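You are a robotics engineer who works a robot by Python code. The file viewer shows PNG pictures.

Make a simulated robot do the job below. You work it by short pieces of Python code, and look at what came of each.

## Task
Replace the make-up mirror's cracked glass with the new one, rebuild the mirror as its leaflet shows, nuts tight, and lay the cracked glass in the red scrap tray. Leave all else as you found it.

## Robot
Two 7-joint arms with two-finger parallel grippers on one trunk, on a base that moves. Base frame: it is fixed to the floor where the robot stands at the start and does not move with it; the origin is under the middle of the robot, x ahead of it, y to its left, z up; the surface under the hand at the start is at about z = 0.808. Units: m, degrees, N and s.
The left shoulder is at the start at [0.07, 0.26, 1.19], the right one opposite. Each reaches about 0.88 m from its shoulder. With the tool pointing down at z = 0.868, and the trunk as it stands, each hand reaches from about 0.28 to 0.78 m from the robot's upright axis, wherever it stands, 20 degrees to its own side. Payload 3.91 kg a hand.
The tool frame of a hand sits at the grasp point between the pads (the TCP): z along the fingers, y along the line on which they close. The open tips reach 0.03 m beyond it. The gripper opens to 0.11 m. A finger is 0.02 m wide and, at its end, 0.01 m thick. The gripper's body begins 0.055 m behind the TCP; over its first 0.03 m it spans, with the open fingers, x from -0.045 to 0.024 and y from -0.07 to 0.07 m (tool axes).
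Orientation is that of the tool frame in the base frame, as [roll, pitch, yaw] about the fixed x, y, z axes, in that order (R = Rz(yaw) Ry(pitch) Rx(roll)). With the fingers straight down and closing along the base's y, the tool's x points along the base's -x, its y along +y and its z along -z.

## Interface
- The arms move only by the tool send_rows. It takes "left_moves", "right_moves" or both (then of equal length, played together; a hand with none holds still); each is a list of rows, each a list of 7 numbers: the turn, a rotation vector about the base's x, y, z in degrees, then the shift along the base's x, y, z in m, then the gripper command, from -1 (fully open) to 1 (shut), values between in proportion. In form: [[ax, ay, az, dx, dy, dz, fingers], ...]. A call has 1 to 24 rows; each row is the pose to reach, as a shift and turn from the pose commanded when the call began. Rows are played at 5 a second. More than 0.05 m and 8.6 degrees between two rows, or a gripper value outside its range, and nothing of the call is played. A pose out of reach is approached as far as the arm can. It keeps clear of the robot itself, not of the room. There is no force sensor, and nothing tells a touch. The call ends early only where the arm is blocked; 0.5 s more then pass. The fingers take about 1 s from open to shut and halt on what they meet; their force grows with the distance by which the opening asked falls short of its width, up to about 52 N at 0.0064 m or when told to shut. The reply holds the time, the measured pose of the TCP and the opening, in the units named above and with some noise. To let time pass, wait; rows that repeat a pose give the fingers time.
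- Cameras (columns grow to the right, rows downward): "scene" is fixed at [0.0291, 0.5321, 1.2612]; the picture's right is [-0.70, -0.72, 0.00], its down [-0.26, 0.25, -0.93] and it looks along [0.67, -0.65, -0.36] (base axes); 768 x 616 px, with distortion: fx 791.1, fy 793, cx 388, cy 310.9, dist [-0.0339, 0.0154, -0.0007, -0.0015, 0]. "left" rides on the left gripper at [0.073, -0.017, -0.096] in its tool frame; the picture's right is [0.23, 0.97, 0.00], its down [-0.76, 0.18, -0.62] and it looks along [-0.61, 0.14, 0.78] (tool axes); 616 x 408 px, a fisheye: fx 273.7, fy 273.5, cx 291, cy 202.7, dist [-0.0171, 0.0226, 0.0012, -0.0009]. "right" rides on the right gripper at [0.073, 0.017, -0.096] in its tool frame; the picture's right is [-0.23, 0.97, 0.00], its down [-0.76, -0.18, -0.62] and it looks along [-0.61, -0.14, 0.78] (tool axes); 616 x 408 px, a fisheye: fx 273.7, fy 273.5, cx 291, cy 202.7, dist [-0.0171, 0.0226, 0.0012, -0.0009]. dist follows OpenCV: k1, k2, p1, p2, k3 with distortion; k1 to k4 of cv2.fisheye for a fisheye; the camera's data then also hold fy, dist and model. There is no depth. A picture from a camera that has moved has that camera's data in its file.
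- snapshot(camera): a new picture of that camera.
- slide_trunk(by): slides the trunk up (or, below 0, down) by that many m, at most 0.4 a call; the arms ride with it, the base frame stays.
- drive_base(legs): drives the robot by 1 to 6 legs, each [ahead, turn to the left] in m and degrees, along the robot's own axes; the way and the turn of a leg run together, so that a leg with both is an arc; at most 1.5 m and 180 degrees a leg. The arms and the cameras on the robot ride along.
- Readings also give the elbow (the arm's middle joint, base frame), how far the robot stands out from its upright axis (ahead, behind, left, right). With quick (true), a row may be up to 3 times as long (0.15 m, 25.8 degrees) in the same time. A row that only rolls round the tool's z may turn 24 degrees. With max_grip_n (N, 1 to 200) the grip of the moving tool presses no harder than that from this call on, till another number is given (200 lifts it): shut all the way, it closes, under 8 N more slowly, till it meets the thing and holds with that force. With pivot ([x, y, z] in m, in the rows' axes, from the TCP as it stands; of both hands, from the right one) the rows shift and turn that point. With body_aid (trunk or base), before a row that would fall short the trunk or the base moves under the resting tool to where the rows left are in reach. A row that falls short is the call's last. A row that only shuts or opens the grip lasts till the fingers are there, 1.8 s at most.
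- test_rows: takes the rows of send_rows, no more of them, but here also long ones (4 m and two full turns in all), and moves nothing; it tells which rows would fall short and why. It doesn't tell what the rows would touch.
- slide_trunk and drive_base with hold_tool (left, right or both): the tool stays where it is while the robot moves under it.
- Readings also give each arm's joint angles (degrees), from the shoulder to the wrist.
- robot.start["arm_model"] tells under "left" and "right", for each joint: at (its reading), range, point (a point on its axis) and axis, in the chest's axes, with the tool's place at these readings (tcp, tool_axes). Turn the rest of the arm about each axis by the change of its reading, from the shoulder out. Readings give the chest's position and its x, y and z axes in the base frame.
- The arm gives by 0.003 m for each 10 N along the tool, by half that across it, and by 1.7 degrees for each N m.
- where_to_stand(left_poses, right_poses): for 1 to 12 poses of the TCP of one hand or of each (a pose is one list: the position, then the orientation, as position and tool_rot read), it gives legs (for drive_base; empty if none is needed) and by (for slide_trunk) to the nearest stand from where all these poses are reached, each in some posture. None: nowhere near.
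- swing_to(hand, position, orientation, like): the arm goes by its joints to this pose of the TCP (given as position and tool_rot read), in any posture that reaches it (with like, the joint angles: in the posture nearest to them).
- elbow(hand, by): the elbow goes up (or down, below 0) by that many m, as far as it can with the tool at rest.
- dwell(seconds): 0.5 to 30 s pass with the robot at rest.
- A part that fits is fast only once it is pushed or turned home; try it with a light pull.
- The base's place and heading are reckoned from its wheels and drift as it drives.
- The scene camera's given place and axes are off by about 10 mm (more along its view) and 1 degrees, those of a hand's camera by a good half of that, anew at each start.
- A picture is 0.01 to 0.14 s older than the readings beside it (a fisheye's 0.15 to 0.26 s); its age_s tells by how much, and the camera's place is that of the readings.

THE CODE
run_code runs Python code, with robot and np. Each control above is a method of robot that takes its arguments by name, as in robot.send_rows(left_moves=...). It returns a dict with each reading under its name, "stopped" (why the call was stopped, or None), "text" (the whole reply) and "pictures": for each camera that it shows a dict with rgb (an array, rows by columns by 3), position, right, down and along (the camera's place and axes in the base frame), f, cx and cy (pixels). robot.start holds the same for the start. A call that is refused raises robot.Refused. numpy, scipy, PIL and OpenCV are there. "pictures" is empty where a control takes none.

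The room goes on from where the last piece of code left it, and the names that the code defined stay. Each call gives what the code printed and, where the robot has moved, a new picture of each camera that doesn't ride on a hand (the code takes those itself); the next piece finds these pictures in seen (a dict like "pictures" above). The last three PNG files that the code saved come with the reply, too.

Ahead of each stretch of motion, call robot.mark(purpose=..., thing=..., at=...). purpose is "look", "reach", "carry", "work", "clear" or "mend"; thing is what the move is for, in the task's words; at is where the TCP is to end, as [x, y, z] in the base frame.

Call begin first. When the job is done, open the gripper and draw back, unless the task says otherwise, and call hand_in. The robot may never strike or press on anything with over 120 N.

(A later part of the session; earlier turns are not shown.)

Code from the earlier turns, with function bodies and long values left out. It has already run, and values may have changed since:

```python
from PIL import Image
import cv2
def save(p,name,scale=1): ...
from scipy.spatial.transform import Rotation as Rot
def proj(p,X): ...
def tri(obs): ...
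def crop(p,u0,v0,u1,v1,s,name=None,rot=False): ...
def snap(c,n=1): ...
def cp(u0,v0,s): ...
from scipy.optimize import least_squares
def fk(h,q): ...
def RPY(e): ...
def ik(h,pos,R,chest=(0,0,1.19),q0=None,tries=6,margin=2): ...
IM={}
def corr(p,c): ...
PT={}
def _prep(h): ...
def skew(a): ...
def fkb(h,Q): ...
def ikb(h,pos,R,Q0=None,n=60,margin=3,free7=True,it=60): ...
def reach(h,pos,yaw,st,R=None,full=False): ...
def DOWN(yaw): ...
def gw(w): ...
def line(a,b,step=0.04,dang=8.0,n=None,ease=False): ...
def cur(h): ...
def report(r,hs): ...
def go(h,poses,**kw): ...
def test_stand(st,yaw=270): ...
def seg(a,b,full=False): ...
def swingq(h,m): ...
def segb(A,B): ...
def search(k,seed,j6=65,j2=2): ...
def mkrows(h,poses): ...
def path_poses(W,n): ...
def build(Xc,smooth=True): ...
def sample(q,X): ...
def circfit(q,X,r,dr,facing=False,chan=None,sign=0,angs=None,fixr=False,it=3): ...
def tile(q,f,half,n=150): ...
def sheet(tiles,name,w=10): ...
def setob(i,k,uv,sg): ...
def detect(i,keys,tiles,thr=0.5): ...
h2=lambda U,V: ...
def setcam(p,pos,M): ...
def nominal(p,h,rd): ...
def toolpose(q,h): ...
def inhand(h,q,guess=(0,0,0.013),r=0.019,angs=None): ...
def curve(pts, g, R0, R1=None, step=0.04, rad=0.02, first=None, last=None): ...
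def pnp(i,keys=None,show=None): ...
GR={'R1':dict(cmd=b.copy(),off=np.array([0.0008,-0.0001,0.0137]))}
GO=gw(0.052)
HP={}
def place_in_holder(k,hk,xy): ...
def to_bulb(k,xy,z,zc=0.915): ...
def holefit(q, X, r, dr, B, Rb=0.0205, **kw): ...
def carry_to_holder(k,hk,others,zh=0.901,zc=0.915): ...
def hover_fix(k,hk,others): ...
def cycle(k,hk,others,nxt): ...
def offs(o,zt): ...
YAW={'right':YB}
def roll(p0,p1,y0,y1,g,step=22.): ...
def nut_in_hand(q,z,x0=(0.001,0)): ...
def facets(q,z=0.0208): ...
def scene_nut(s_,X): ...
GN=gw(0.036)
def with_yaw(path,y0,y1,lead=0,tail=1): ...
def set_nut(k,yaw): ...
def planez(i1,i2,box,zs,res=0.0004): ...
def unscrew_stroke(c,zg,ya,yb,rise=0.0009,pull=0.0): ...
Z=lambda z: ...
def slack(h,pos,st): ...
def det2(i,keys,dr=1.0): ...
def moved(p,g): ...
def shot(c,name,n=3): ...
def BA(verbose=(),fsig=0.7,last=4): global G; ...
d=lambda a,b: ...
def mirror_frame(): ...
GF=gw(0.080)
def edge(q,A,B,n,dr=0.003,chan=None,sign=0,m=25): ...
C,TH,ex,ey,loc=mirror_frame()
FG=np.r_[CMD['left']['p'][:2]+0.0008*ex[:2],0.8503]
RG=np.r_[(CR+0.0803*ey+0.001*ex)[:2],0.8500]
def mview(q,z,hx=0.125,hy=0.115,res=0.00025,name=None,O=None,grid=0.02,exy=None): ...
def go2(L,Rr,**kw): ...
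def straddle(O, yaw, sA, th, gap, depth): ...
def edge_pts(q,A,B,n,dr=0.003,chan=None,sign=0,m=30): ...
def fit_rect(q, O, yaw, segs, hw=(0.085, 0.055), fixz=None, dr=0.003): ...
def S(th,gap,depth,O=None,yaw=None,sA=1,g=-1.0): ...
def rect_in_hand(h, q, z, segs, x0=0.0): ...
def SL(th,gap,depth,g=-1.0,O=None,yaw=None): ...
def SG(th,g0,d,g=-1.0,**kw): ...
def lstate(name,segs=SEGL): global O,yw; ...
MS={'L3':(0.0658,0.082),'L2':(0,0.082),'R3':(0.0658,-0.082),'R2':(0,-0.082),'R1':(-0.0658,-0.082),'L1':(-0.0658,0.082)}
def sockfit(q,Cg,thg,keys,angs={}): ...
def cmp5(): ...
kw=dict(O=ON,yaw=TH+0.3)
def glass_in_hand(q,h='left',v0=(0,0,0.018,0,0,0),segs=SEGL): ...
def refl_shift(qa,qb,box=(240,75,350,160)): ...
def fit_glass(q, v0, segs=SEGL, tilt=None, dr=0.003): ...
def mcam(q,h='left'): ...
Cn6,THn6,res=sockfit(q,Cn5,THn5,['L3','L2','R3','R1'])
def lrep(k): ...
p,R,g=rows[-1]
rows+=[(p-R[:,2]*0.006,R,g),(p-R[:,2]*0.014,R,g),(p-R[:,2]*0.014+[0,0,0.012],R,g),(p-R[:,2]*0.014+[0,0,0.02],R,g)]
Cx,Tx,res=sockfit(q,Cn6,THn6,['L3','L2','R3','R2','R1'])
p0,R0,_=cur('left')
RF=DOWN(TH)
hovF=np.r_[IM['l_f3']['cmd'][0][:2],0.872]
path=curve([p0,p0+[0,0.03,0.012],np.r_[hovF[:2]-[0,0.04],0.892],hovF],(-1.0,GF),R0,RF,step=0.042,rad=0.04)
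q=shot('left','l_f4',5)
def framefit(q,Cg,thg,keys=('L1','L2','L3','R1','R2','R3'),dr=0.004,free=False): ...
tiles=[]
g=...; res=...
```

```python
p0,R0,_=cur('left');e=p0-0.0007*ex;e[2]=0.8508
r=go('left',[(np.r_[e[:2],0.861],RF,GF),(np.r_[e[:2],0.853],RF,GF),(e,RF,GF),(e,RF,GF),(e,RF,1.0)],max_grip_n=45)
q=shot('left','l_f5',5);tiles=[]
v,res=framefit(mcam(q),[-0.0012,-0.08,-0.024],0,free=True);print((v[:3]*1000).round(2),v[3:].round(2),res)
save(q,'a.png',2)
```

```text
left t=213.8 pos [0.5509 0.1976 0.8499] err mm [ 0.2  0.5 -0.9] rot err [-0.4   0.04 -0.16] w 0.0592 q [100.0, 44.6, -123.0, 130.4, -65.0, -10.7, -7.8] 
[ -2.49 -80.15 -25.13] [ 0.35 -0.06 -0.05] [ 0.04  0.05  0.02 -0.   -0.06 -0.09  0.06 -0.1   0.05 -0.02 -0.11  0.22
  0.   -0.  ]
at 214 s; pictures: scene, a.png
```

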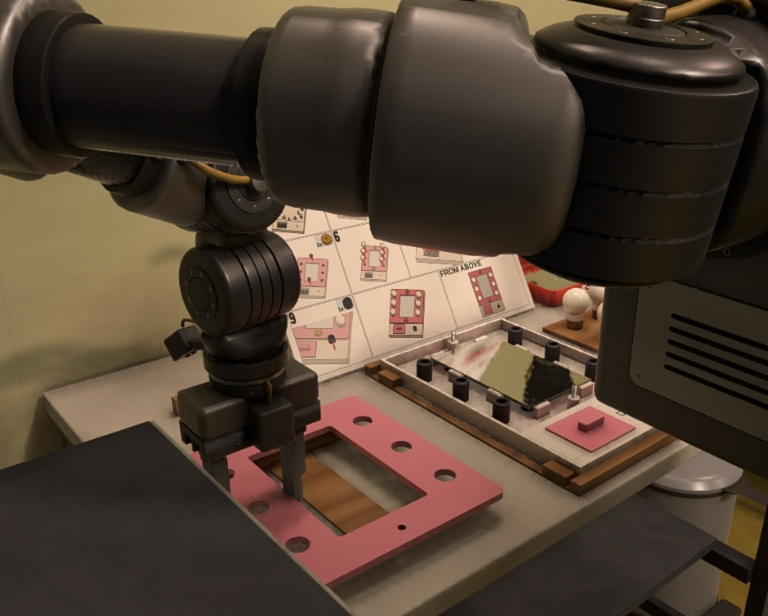

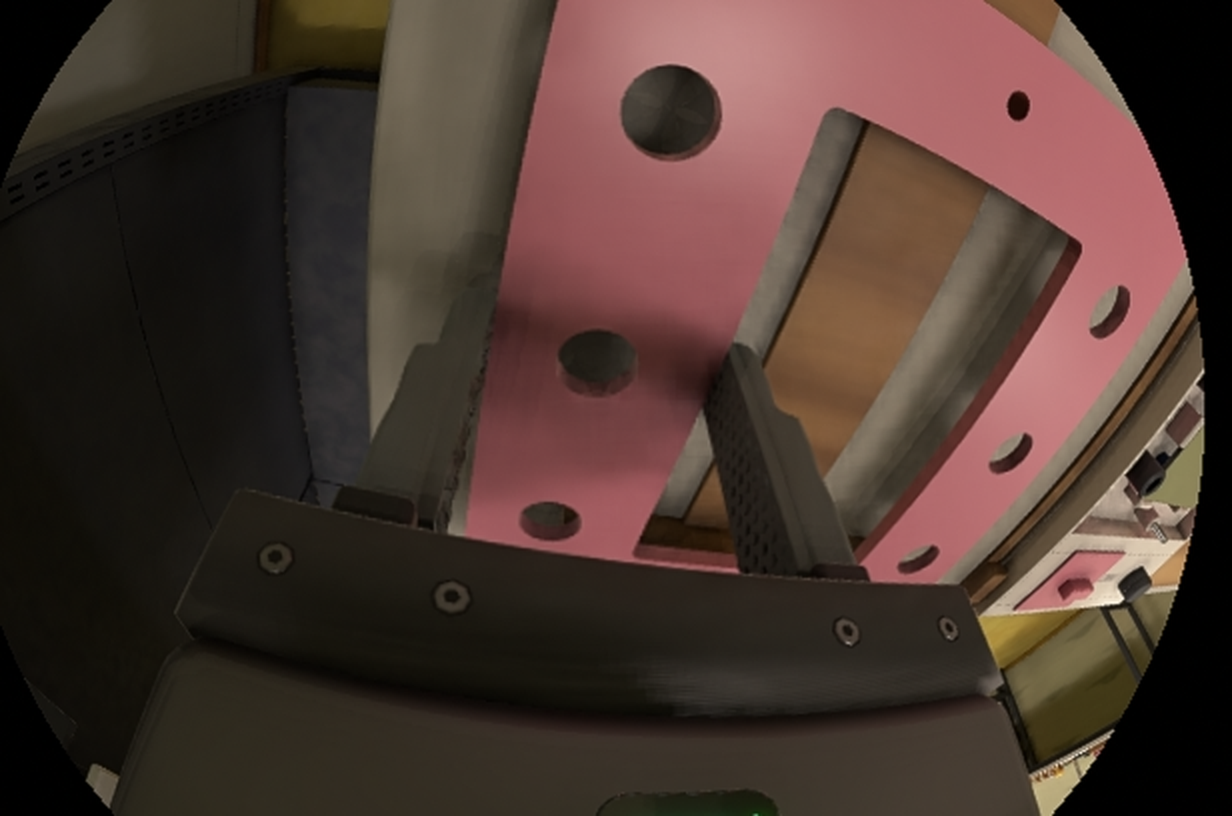

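```python
p0,R0,_=cur('left')
hv=FG+0.0012*ex;hv[2]=0.8735
print(IM['l_f1']['rd']['left_position'],IM['l_f1']['rd']['left_tool_rot'],IM['l_f2']['rd']['left_position'],IM['l_f2']['rd']['left_tool_rot'])
path=curve([p0+[0,0,0.012],np.r_[p0[:2]-[0,0.005],0.888],np.r_[hv[:2]+[0,0.02],0.888],hv+[0,0,0.004]],1.0,RF,step=0.038,rad=0.03)
robot.mark(purpose='carry',thing='pink frame',at=[hv[0],hv[1],0.851])
r=go('left',[(p0+[0,0,0.004],RF,1.0),(p0+[0,0,0.012],RF,1.0)]+path+[(hv,RF,1.0),(hv,RF,1.0)])
q=shot('left','l_f6',5);tiles=[]
v,res=framefit(mcam(q),[-0.0025,-0.08,-0.025],0,free=True);print((v[:3]*1000).round(2),v[3:].round(2),res)
save(q,'a.png',2);save(IM['l_f2']['q'],'b.png',2);sheet(tiles,'c.png',6)
```

```text
[0.5915, -0.1154, 0.8498] [179.9, 0.1, -5.1] [0.5915, -0.1173, 0.8717] [-179.8, 0.1, -5.1]
left t=217.3 pos [ 0.5925 -0.1186  0.8746] err mm [-0.9  0.1  1.1] rot err [ 0.01  0.1  -0.16] w 0.0592 q [98.4, -4.0, -111.5, 94.8, -67.3, 6.6, 9.4] 
[ -2.54 -80.31 -25.33] [ 0.24  0.08 -0.07] [ 0.05 -0.13 -0.3   0.14  0.1  -0.07  0.29 -0.02  0.09 -0.03 -0.26  0.13
  0.    0.  ]
at 217 s; pictures: scene, a.png, b.png, c.png
```

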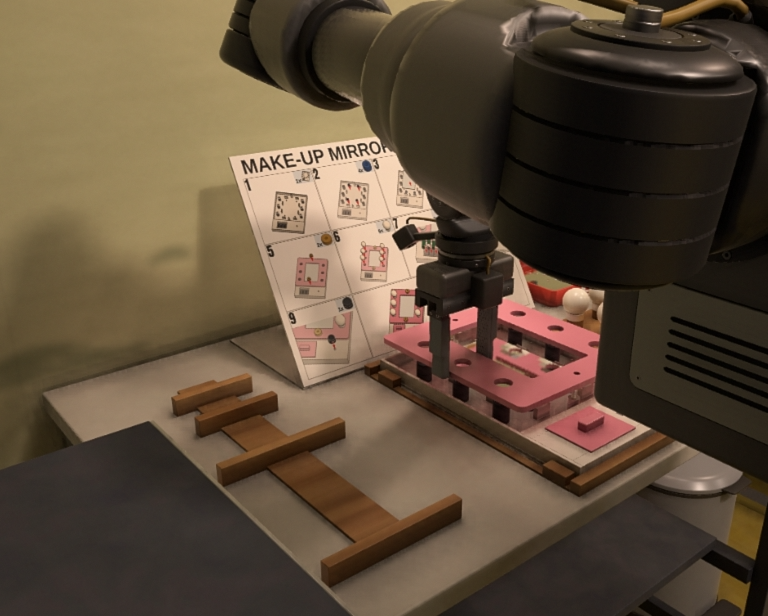

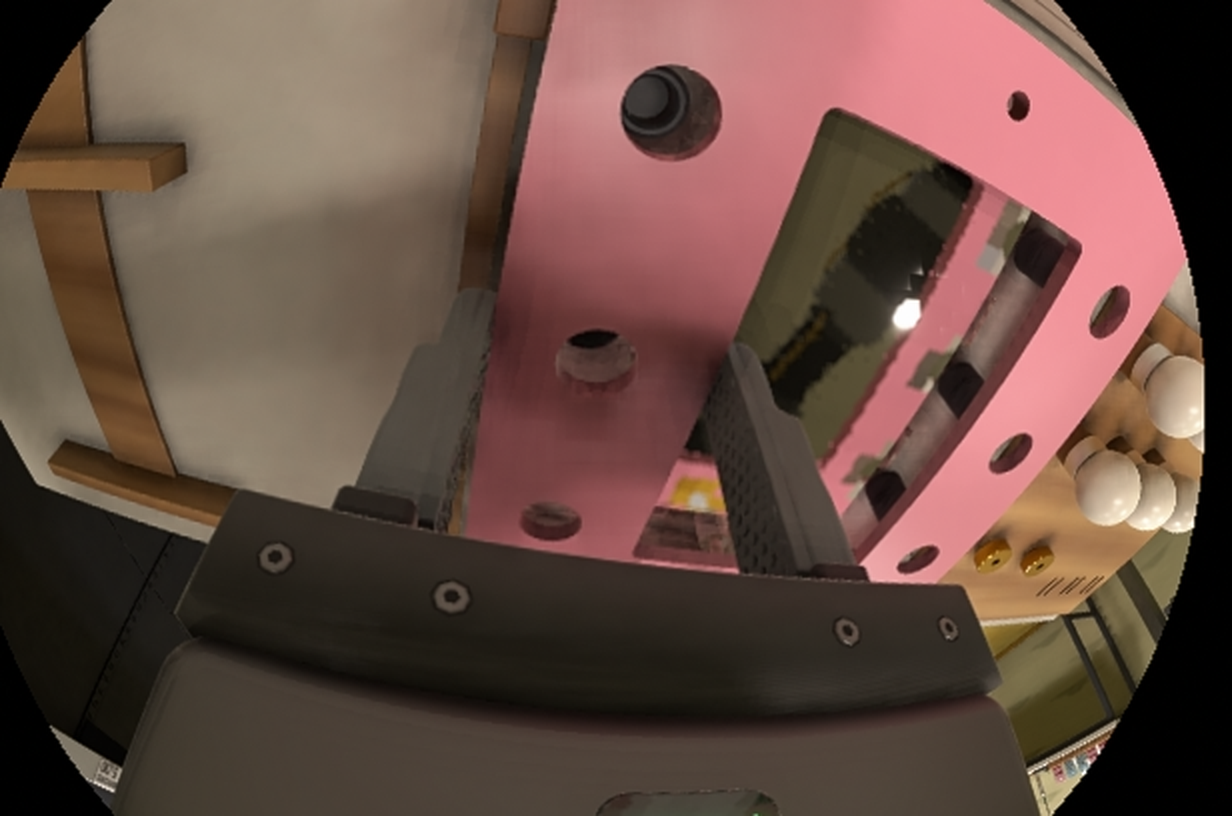

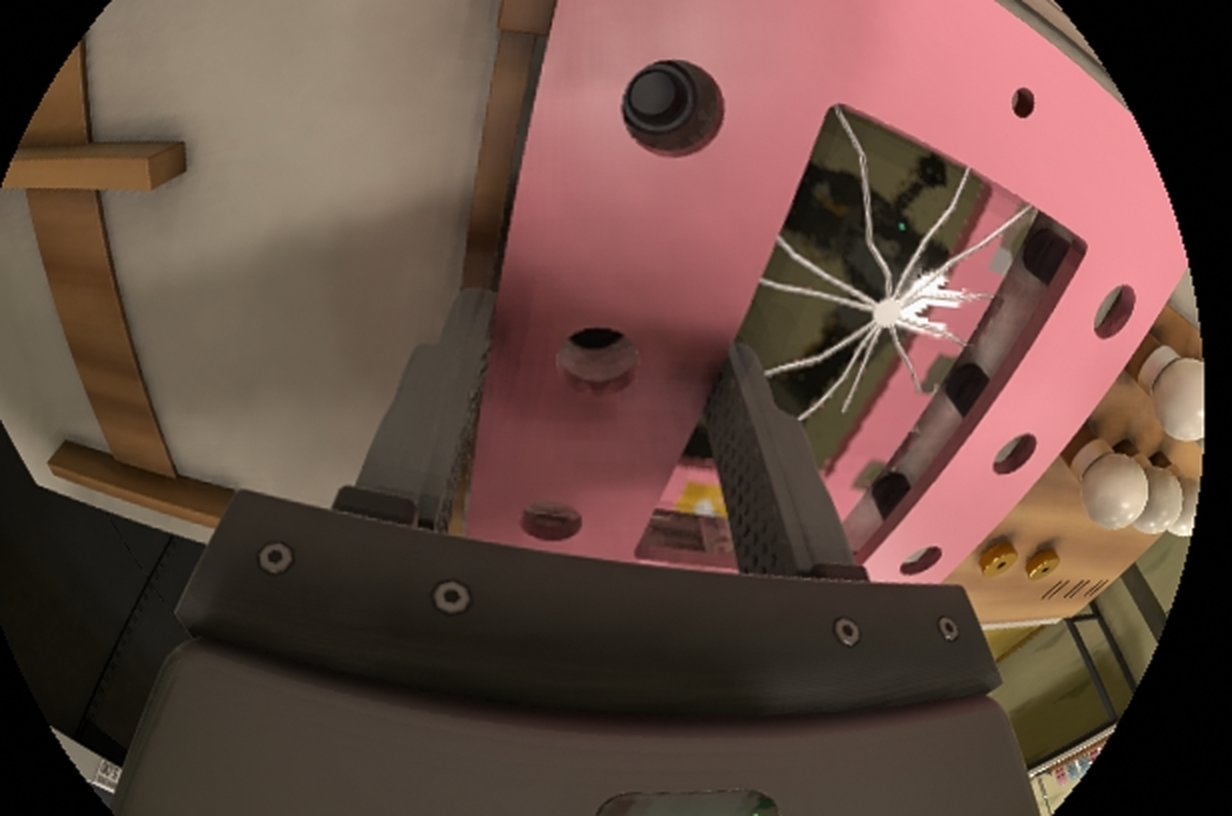

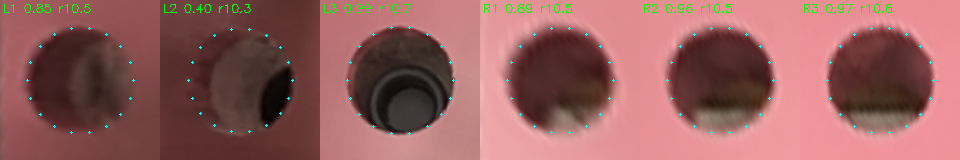

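```python
tiles=[]
def frame_world(q,v):
    T,R=toolpose(q,'left');Rt=R@DOWN(0).T;Cw=T+Rt@v[:3];Rw=Rt@RPY(v[3:]);return Cw,Rw
def l3(q,v,zs=0.8255):
    Cw,Rw=frame_world(q,v);H=Cw+Rw@np.r_[MS['L3'],0]
    f=circfit(q,np.r_[H[:2],zs],0.0063,0.002,chan=[1,1,1],sign=1);tiles.append(tile(q,f,0.014,250))
    print('frame centre',Cw.round(4),'rpy',Rot.from_matrix(Rw).as_euler('xyz',degrees=True).round(2),'socket-hole',((f['X']-H)@RPY([0,0,TH])*1000).round(2),round(f['r']*1000,2),f['inl'].round(2))
    return Cw,Rw,f['X']
FV={}
for k,g in(('l_f1',[-0.0012,-0.08,-0.024]),('l_f2',[-0.0012,-0.08,-0.024]),('l_f6',[-0.0025,-0.08,-0.025])):
    t0=list(tiles);FV[k],res=framefit(mcam(IM[k]['q']),g,0,free=True);tiles=t0;print(k,FV[k].round(4));l3(IM[k]['q'],FV[k])
sheet(tiles,'a.png',3)
a=mview(IM['l_f2']['q'],0.803,hx=0.11,hy=0.13,res=0.0003);b=mview(IM['l_f6']['q'],0.803,hx=0.11,hy=0.13,res=0.0003)
Image.fromarray(np.hstack([a,b])).save('b.png')
```

```text
l_f1 [-0.0012 -0.0802 -0.0238 -0.004  -0.0153  0.0082]
frame centre [ 0.5841 -0.1969  0.8265] rpy [-0.04  0.08 -5.07] socket-hole [-0.72 -0.38 -0.87] 7.42 1.0
l_f2 [-0.0013 -0.0802 -0.0239  0.015  -0.0316 -0.03  ]
frame centre [ 0.583  -0.1967  0.8473] rpy [ 0.25  0.08 -5.16] socket-hole [ -0.32   0.91 -22.03] 7.4 0.82
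l_f6 [-0.0025 -0.0803 -0.0253  0.2441  0.0827 -0.0675]
frame centre [ 0.5831 -0.1984  0.8488] rpy [ 0.24  0.12 -5.24] socket-hole [ -0.94   1.84 -23.54] 7.33 0.75
at 217 s; pictures: a.png, b.png
```

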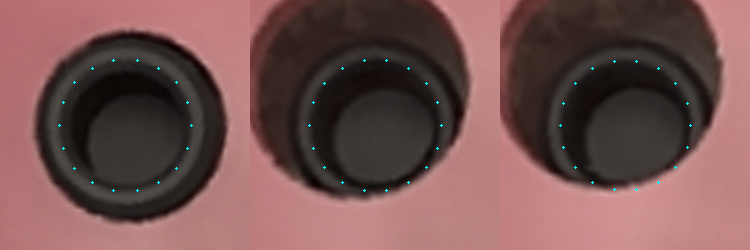

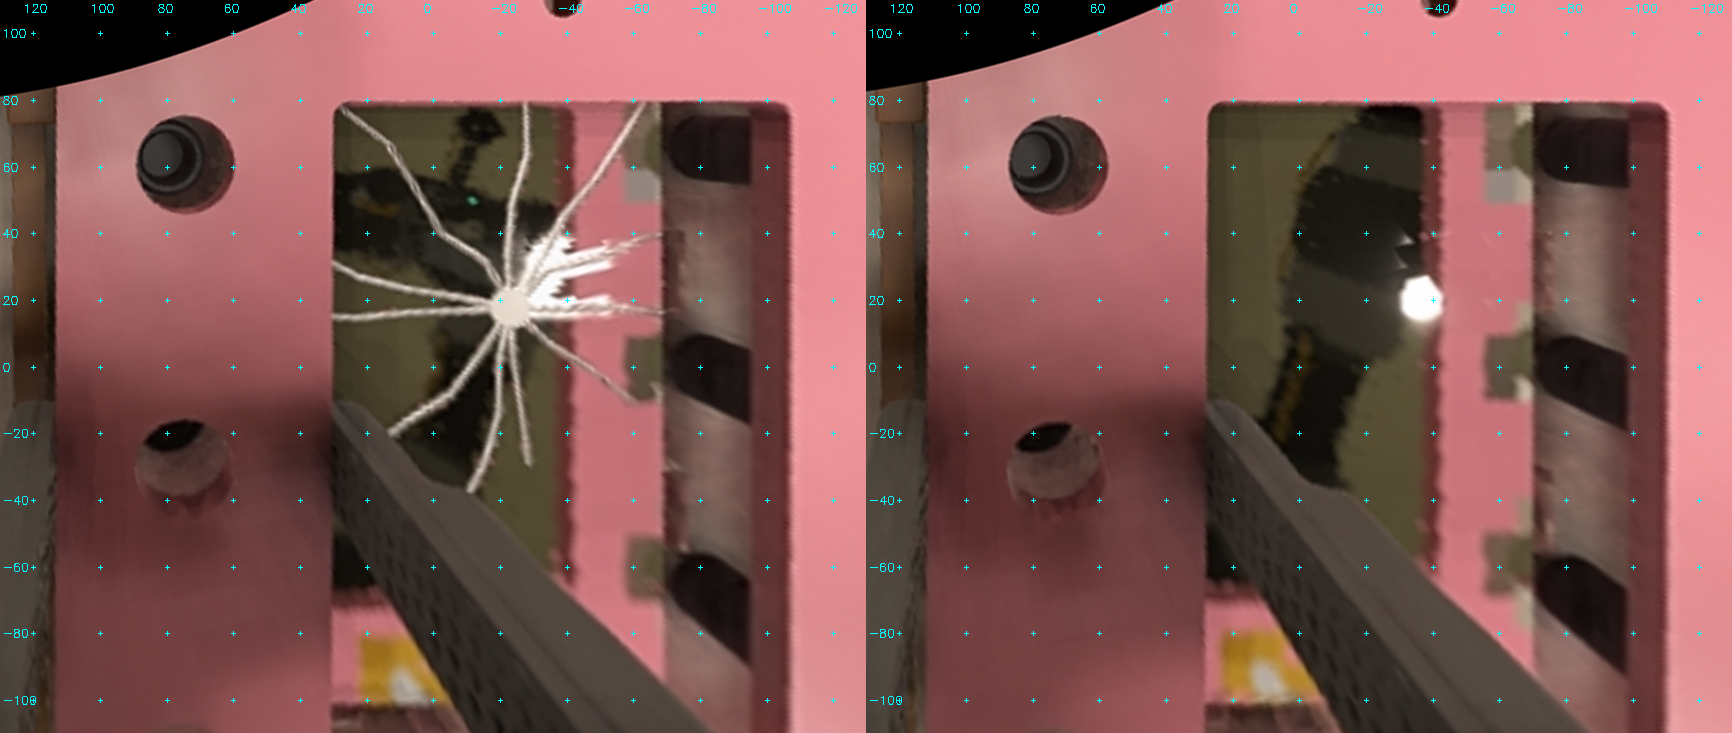

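```python
tiles=[]
Rm=RPY([0,0,TH])
for k in('l_f2','l_f6'):
    q_=IM[k]['q'];Cw,Rw=frame_world(q_,FV[k])
    for kk in('R3','R2','R1'):
        X=C+Rm@np.r_[MS[kk],0];X[2]=0.8049
        f=circfit(q_,X,0.0098,0.003,chan=[1,1,1],sign=1,angs=np.r_[np.arange(-15,35,3),np.arange(125,165,3)],fixr=True);tiles.append(tile(q_,f,0.016,250))
        print(k,kk,((f['X']-C)@Rm*1000).round(2),'hole',((Cw+Rw@np.r_[MS[kk],0]-C)@Rm*1000).round(2),f['inl'].round(2))
sheet(tiles,'a.png',3)
s=snap('scene',8);crop(s,370,290,620,440,5,'b.png')
```

```text
l_f2 R3 [ 66.04 -78.14 -21.46] hole [ 64.58 -81.92  20.46] 1.0
l_f2 R2 [  1.01 -78.42 -21.46] hole [ -1.22 -81.77  20.55] 1.0
l_f2 R1 [-63.86 -78.65 -21.46] hole [-67.02 -81.63  20.65] 0.71
l_f6 R3 [ 65.53 -78.69 -21.46] hole [ 64.75 -83.61  21.99] 0.97
l_f6 R2 [  0.51 -78.73 -21.46] hole [ -1.05 -83.39  22.12] 0.97
l_f6 R1 [-64.56 -79.13 -21.46] hole [-66.85 -83.16  22.26] 0.81
at 217 s; pictures: a.png, b.png
```

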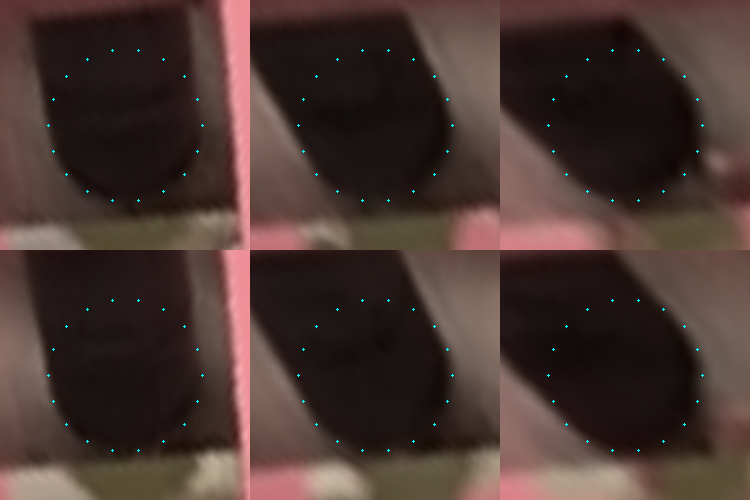

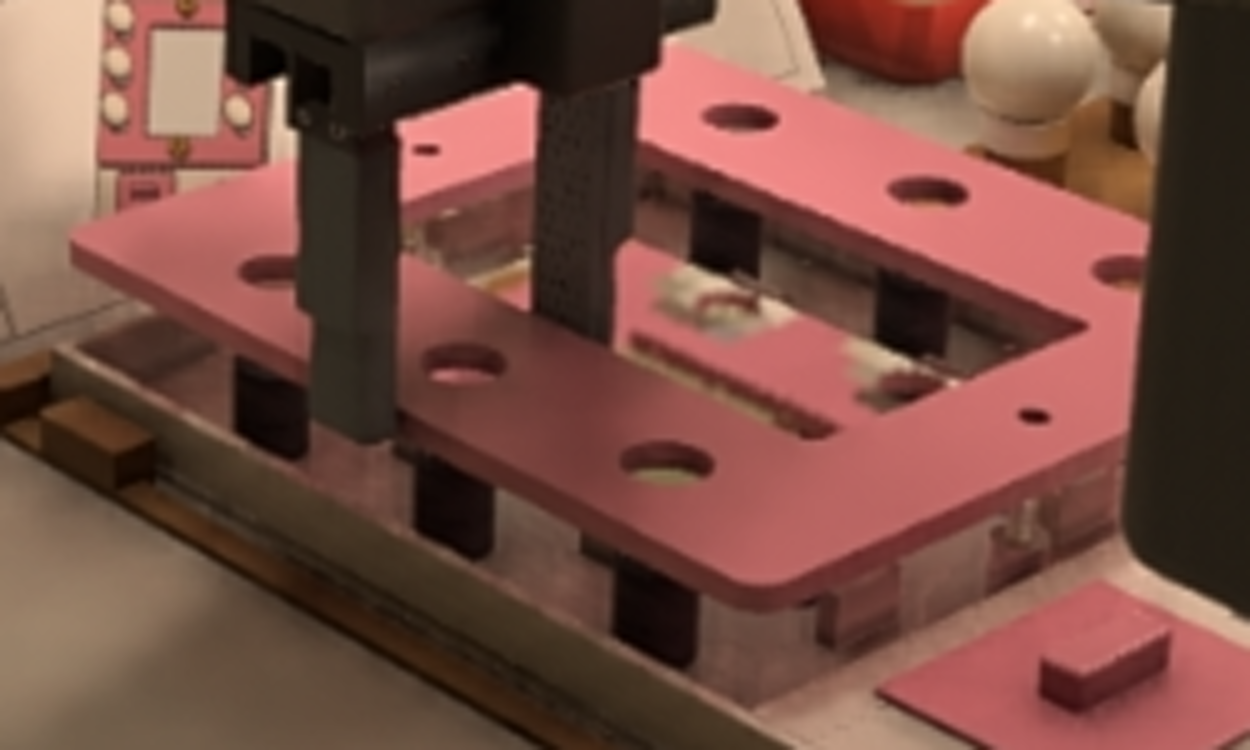

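```python
p0,R0,_=cur('left');RF2=DOWN(TH+0.45)
e=p0-0.0008*ex+0.0014*ey;e[2]=0.8698
r=go('left',[(np.r_[e[:2],0.8715],RF2,1.0),(e,RF2,1.0),(e,RF2,1.0)])
def fcheck(k,feet=True):
    global tiles
    q=shot('left',k,6);tiles=[]
    FV[k],res=framefit(mcam(q),[-0.0025,-0.0803,-0.0253],0,free=True);print('in hand',(FV[k][:3]*1000).round(2),FV[k][3:].round(2));tiles=[]
    Cw,Rw,X3=l3(q,FV[k])
    if feet:
      for kk in('R3','R2','R1'):
        X=C+Rm@np.r_[MS[kk],0];X[2]=0.8025
        f=circfit(q,X,0.0098,0.003,chan=[1,1,1],sign=1,angs=np.r_[np.arange(-15,35,3),np.arange(125,165,3)],fixr=True);tiles.append(tile(q,f,0.016,250))
        print(kk,'socket-hole',((f['X']-Cw-Rw@np.r_[MS[kk],0])@Rm*1000).round(2),f['inl'].round(2))
    sheet(tiles,'b.png',4);save(q,'a.png',2);return q
q=fcheck('l_f7')
```

```text
left t=218.2 pos [ 0.5924 -0.1165  0.8706] err mm [-0.3  0.7  0.8] rot err [-0.1   0.01  0.09] w 0.0592 q [97.9, -3.5, -111.6, 95.2, -67.1, 5.9, 9.9] 
in hand [ -2.52 -80.14 -25.13] [ 0.36 -0.1  -0.07]
frame centre [ 0.5837 -0.196   0.8452] rpy [ 0.24 -0.1  -4.61] socket-hole [ -0.33  -1.16 -20.18] 7.4 1.0
R3 socket-hole [ -0.45  -2.22 -42.5 ] 0.9
R2 socket-hole [ -1.06  -2.32 -42.39] 0.97
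R1 socket-hole [ -1.27  -1.47 -42.28] 0.58
at 218 s; pictures: scene, b.png, a.png
```

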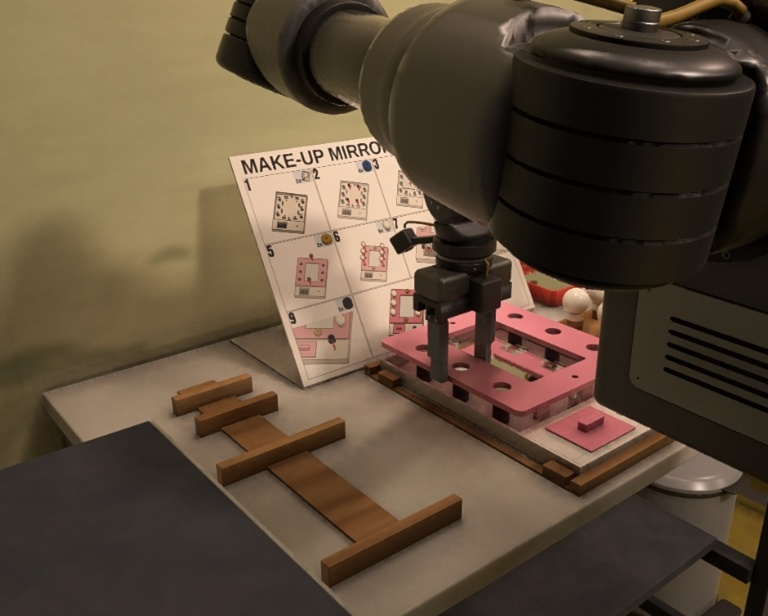

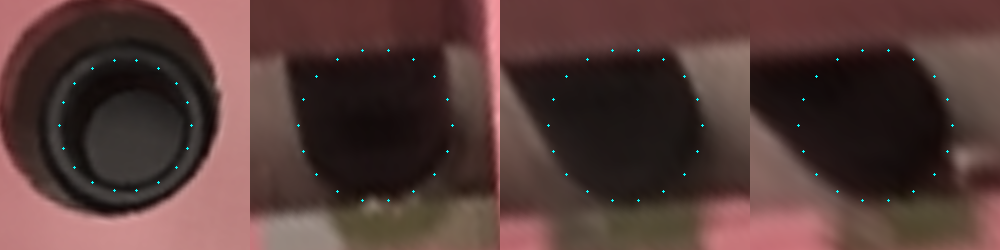

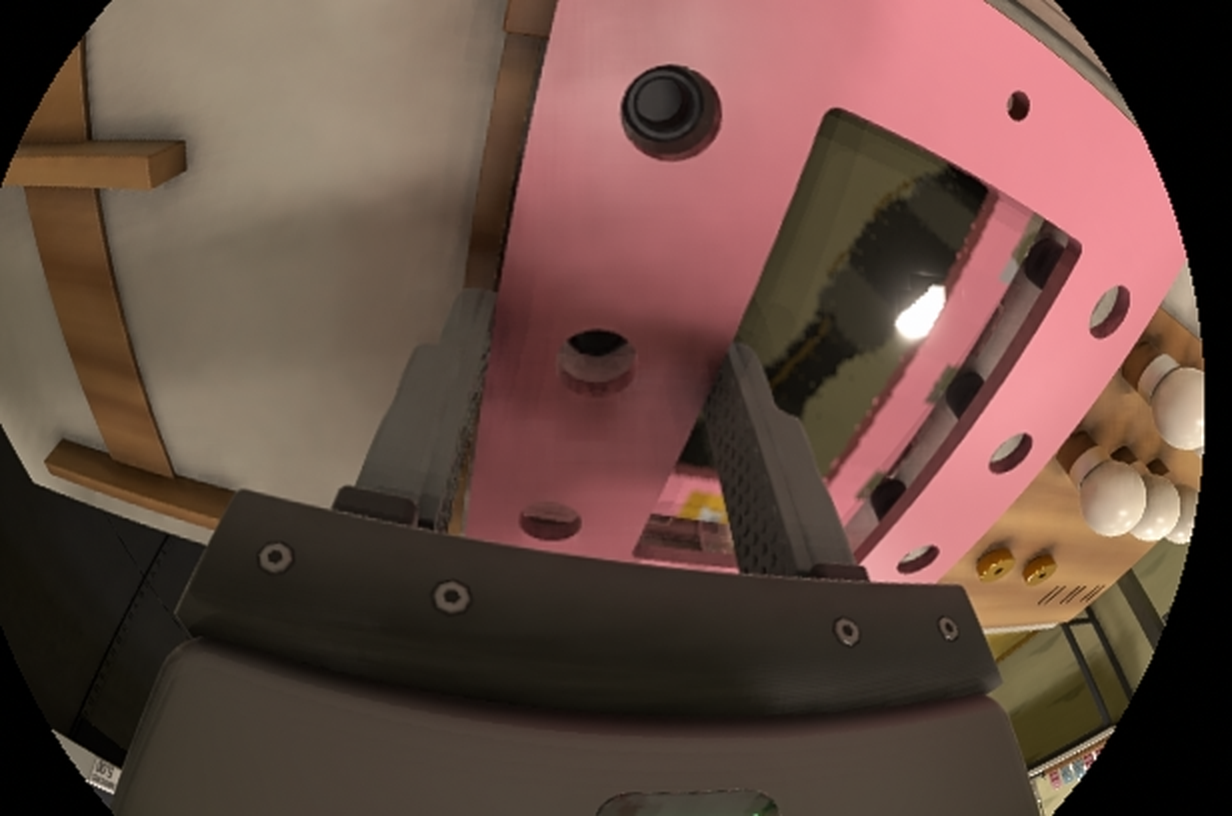

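```python
p0,R0,_=cur('left');RF2=DOWN(TH+0.38)
e=p0-0.0004*ex-0.0008*ey;e[2]=0.8605
r=go('left',[(np.r_[e[:2],0.869],RF2,1.0),(np.r_[e[:2],0.8665],RF2,1.0),(np.r_[e[:2],0.863],RF2,1.0),(e,RF2,1.0),(e,RF2,1.0)])
q=fcheck('l_f8',feet=False)
s=snap('scene',8);crop(s,370,290,620,440,5,'c.png')
```

```text
left t=219.3 pos [ 0.5912 -0.1178  0.8603] err mm [-1.   0.2 -0.2] rot err [0.01 0.1  0.06] w 0.0592 q [96.7, -3.9, -112.3, 94.6, -66.7, 4.9, 9.6] 
in hand [ -2.49 -80.14 -25.08] [ 0.36 -0.09 -0.07]
frame centre [ 0.5824 -0.1972  0.8351] rpy [ 0.29 -0.03 -4.67] socket-hole [ -0.23   0.33 -10.04] 7.28 1.0
at 219 s; pictures: scene, b.png, a.png, c.png
```

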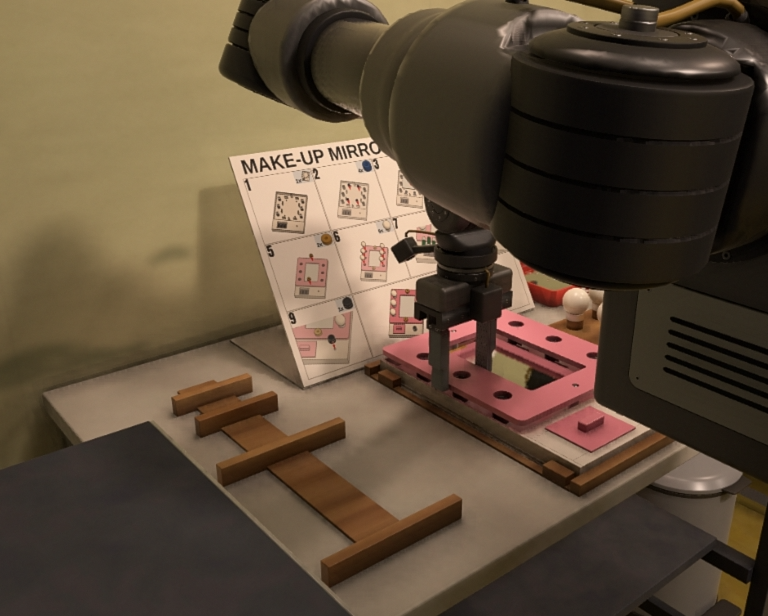

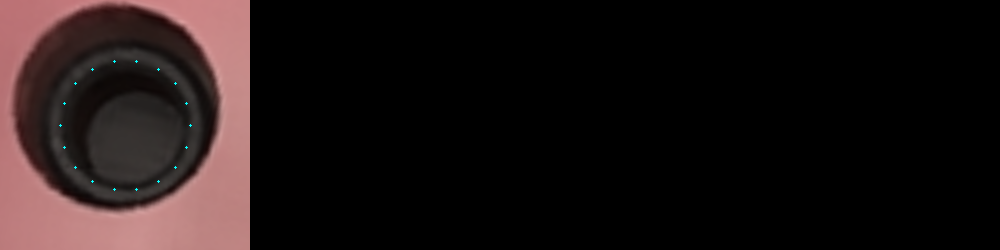

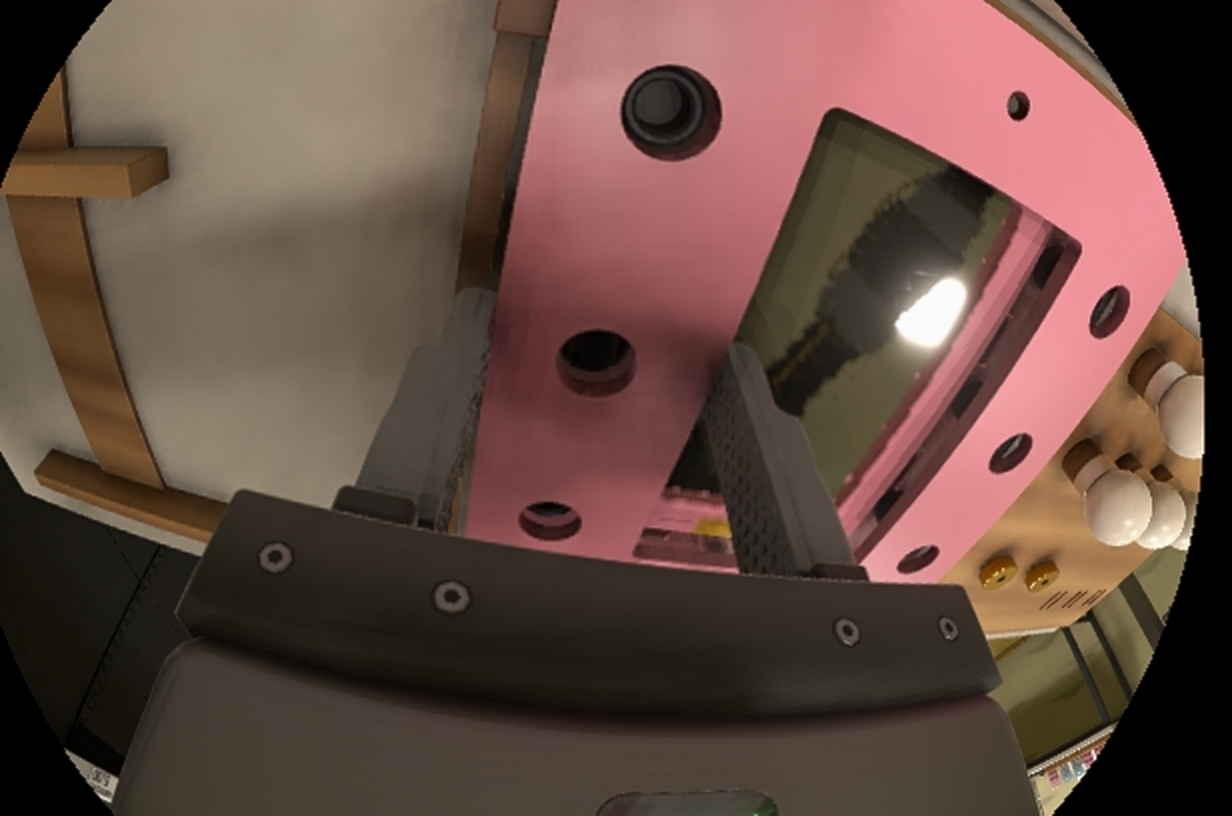

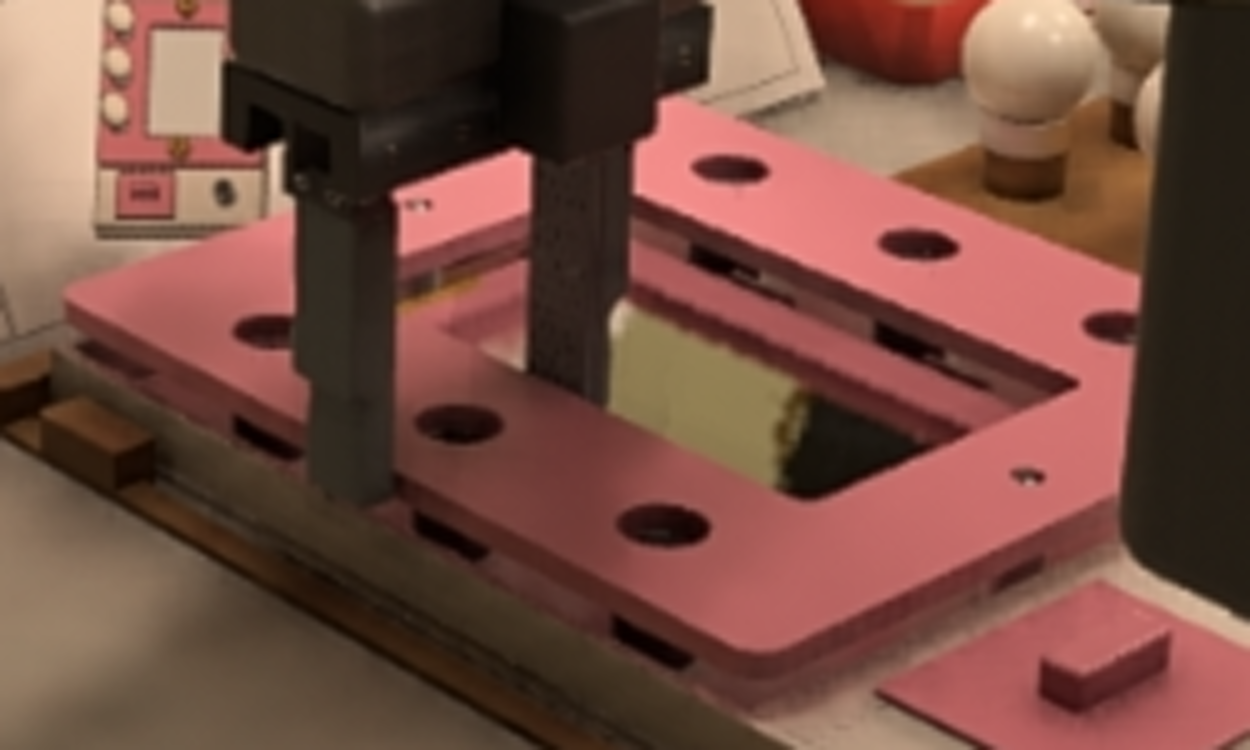

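```python
p0,R0,_=cur('left');e=p0.copy();e[2]=0.8506
r=go('left',[(np.r_[e[:2],0.858],RF2,1.0),(np.r_[e[:2],0.855],RF2,1.0),(np.r_[e[:2],0.852],RF2,1.0),(e,RF2,1.0),(e,RF2,1.0)])
q=fcheck('l_f9',feet=False)
s=snap('scene',8);crop(s,370,290,620,440,5,'c.png')
```

```text
left t=220.4 pos [ 0.5921 -0.117   0.8514] err mm [-0.1  1.   0.8] rot err [ 0.   -0.    0.06] w 0.0592 q [95.8, -4.2, -112.9, 93.7, -66.3, 4.3, 9.1] 
in hand [ -2.51 -80.15 -25.09] [ 0.31 -0.02 -0.08]
frame centre [ 0.5832 -0.1968  0.8261] rpy [ 0.32  0.   -4.65] socket-hole [ 0.19 -0.05 -1.08] 7.38 1.0
at 220 s; pictures: scene, b.png, a.png, c.png
```

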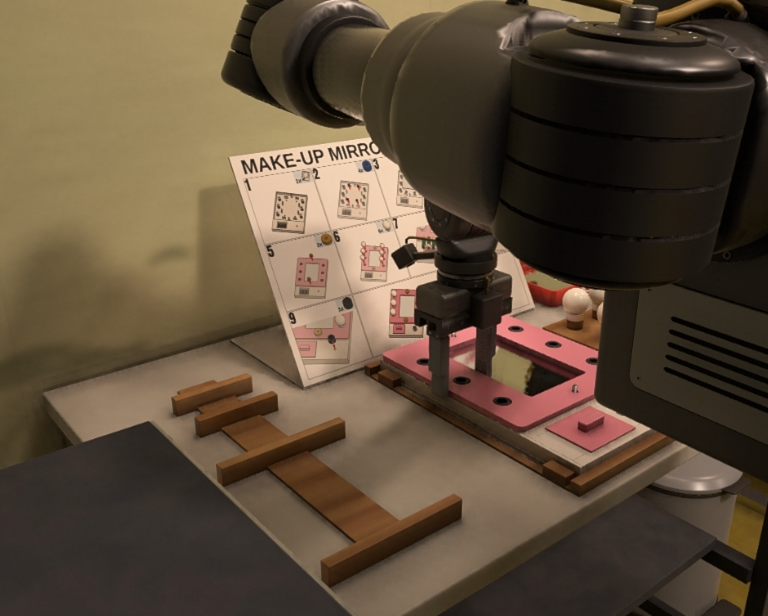

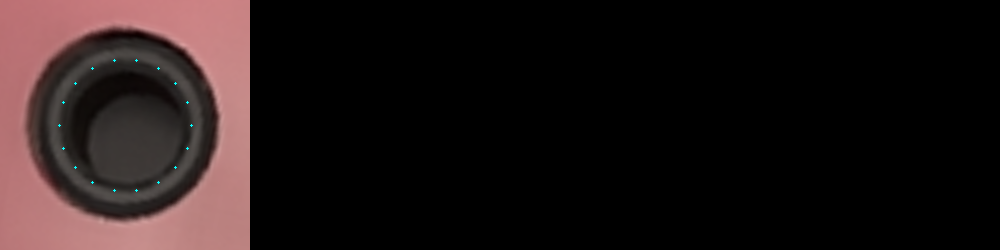

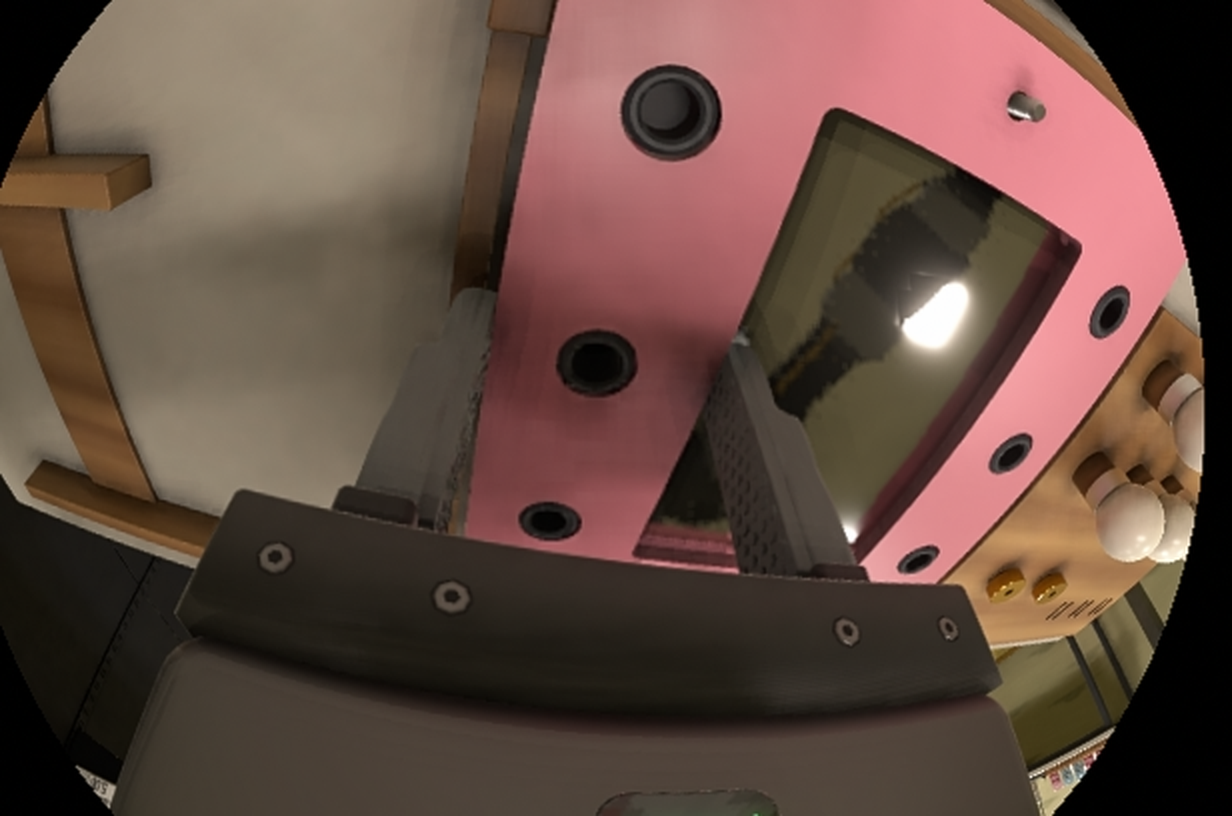

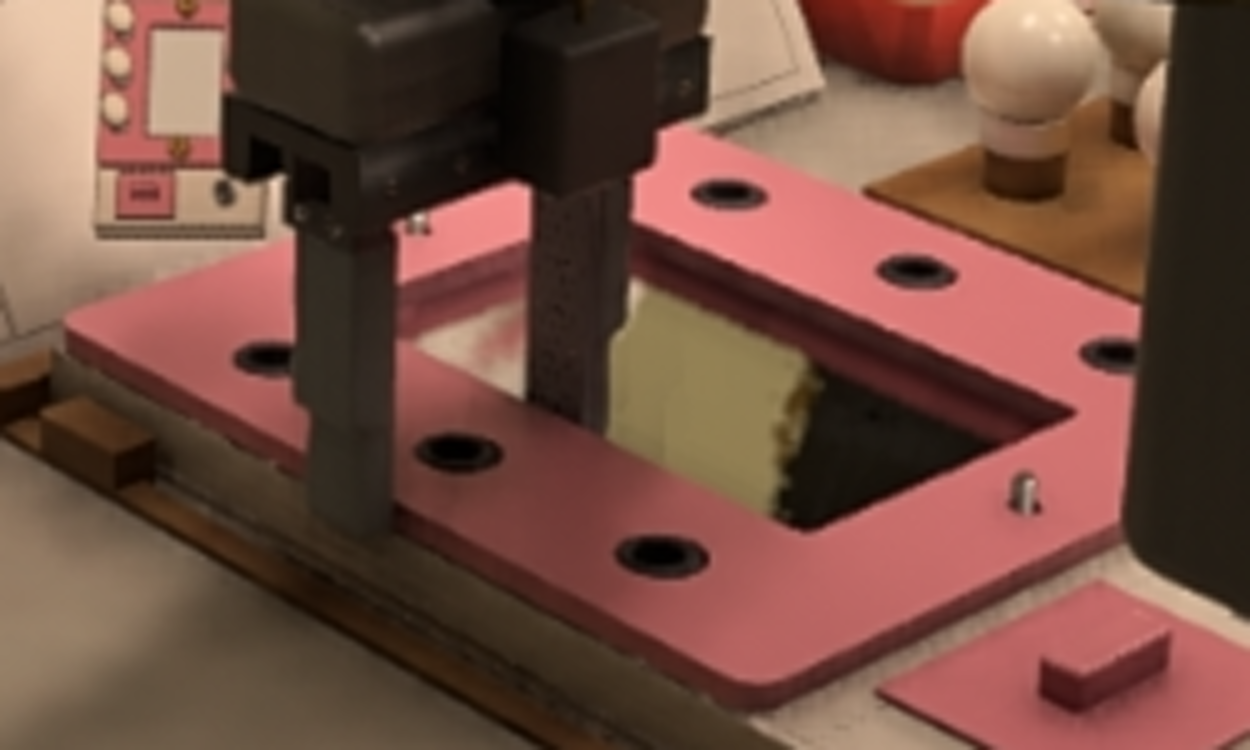

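```python
print({k:np.round(v,4).tolist() for k,v in PT.items()}); print(GN,GO,YAW,HP, {k:GR[k] for k in list(GR)[:2]})
pL,RL,_=cur('left');pR,RR,_=cur('right')
parkL=np.array([0.56,0.13,1.0])
Lp=[(pL+[0,0,0.006],RL,GF),(pL+[0,0,0.02],RL,GF)]+curve([pL+[0,0,0.02],pL+[0,0.005,0.08],parkL],(GF,-1.0),RL,step=0.028,rad=0.05)
hovN=np.r_[PT['pF'][:2],0.866]
Rp=curve([pR,pR+[0,0,0.062],np.r_[hovN[:2]+[0.02,-0.005],0.925],hovN],(-1.0,gw(0.04)),RR,step=0.024,rad=0.035)
Rp=with_yaw(Rp,YAW['right'],410,lead=1,tail=1);print(len(Lp),len(Rp))
print(robot.test_rows(right_moves=mkrows('right',Rp))['text'][:300])
print([np.round(p,3).tolist() for p,R,g in Rp])
```

```text
{'R1': [0.5112, -0.2729, 0.8542], 'R2': [0.5767, -0.2788, 0.8539], 'R3': [0.6427, -0.2845, 0.8537], 'L1': [0.5253, -0.1102, 0.8542], 'L2': [0.591, -0.1158, 0.8539], 'L3': [0.6572, -0.1217, 0.8537], 'nutN': [0.4823, -0.1884, 0.8384], 'nutF': [0.6853, -0.2063, 0.8379], 'crack': [0.6061, -0.2125, 0.8181], 'wRN': [0.5008, -0.239, 0.8268], 'wLN': [0.5086, -0.1418, 0.8268], 'wRF': [0.6578, -0.2531, 0.8256], 'wLF': [0.6658, -0.1547, 0.8265], 'gFL': [0.8264, 0.1789, 0.8225], 'gFR': [0.8118, 0.0087, 0.8217], 'gNR': [0.7045, 0.0187, 0.8224], 'gNL': [0.7181, 0.1864, 0.8233], 'rkFR': [0.6353, 0.0346, 0.8192], 'rkFL': [0.6479, 0.1831, 0.8184], 'rkFRb': [0.6259, 0.0347, 0.7973], 'H11': [0.5573, -0.3851, 0.8189], 'H12': [0.5523, -0.4428, 0.819], 'H13': [0.5473, -0.5005, 0.819], 'H21': [0.6171, -0.3903, 0.8188], 'H22': [0.6121, -0.4481, 0.8188], 'H23': [0.6072, -0.5057, 0.8187], 'lfL': [0.7446, -0.0011, 0.8044], 'lfR': [0.7084, -0.4178, 0.8027], 'brd': [0.6496, -0.3578, 0.8029], 'SR1': [0.5112, -0.2731, 0.8263], 'SR2': [0.5767, -0.2788, 0.8264], 'SR3': [0.6423, -0.2846, 0.8264], 'SL1': [0.5255, -0.1095, 0.8264], 'SL2': [0.5913, -0.1153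, 0.8265], 'SL3': [0.6569, -0.1211, 0.8263], 'BH11': [0.5582, -0.3855, 0.8453], 'BH12': [0.5528, -0.4427, 0.8451], 'BH13': [0.5484, -0.5019, 0.845], 'BH21': [0.6179, -0.39, 0.8448], 'BH22': [0.6162, -0.4466, 0.8463], 'BH23': [0.6116, -0.5042, 0.8461], 'pN': [0.4622, -0.395, 0.817], 'pF': [0.4533, -0.455, 0.8168], 'rkNR': [0.4501, 0.0508, 0.8198], 'rkNL': [0.4638, 0.1981, 0.8188]}
0.34545454545454546 0.054545454545454564 {'right': np.float64(264.95954172882045), 'left': np.float64(-5.045121215165563)} {'R1': {'h': 'H13', 'cmd': array([ 0.55292388, -0.49974673,  0.85983579])}, 'R3': {'h': 'H23', 'cmd': array([ 0.61419712, -0.50265766,  0.85874144])}, 'R2': {'h': 'H12', 'cmd': array([ 0.5577185 , -0.43965623,  0.85923372])}, 'L3': {'h': 'H22', 'cmd': array([ 0.61663758, -0.44504195,  0.85912843])}, 'L2': {'h': 'H21', 'cmd': array([ 0.62126561, -0.38855356,  0.85971557])}, 'L1': {'h': 'H11', 'cmd': array([ 0.56120461, -0.38361445,  0.85966379])}} {'R1': {'cmd': array([ 0.51464649, -0.27167804,  0.866     ]), 'off': array([ 0.0008, -0.0001,  0.0137])}, 'R3': {'cmd': array([ 0.64648447, -0.28288668,  0.866     ]), 'off': array([ 2.21189933e-03, -6.48189408e-05,  1.30360000e-02])}}
15 20
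every row is in reach
[[0.762, -0.556, 0.882], [0.762, -0.555, 0.898], [0.754, -0.553, 0.913], [0.739, -0.548, 0.922], [0.721, -0.542, 0.926], [0.702, -0.535, 0.927], [0.681, -0.529, 0.927], [0.659, -0.521, 0.927], [0.637, -0.514, 0.927], [0.614, -0.507, 0.926], [0.592, -0.499, 0.926], [0.569, -0.492, 0.926], [0.548, -0.485, 0.926], [0.527, -0.478, 0.925], [0.508, -0.471, 0.923], [0.49, -0.466, 0.918], [0.475, -0.461, 0.909], [0.464, -0.458, 0.897], [0.458, -0.456, 0.881], [0.453, -0.455, 0.866]]
at 220 s; pictures: scene
```

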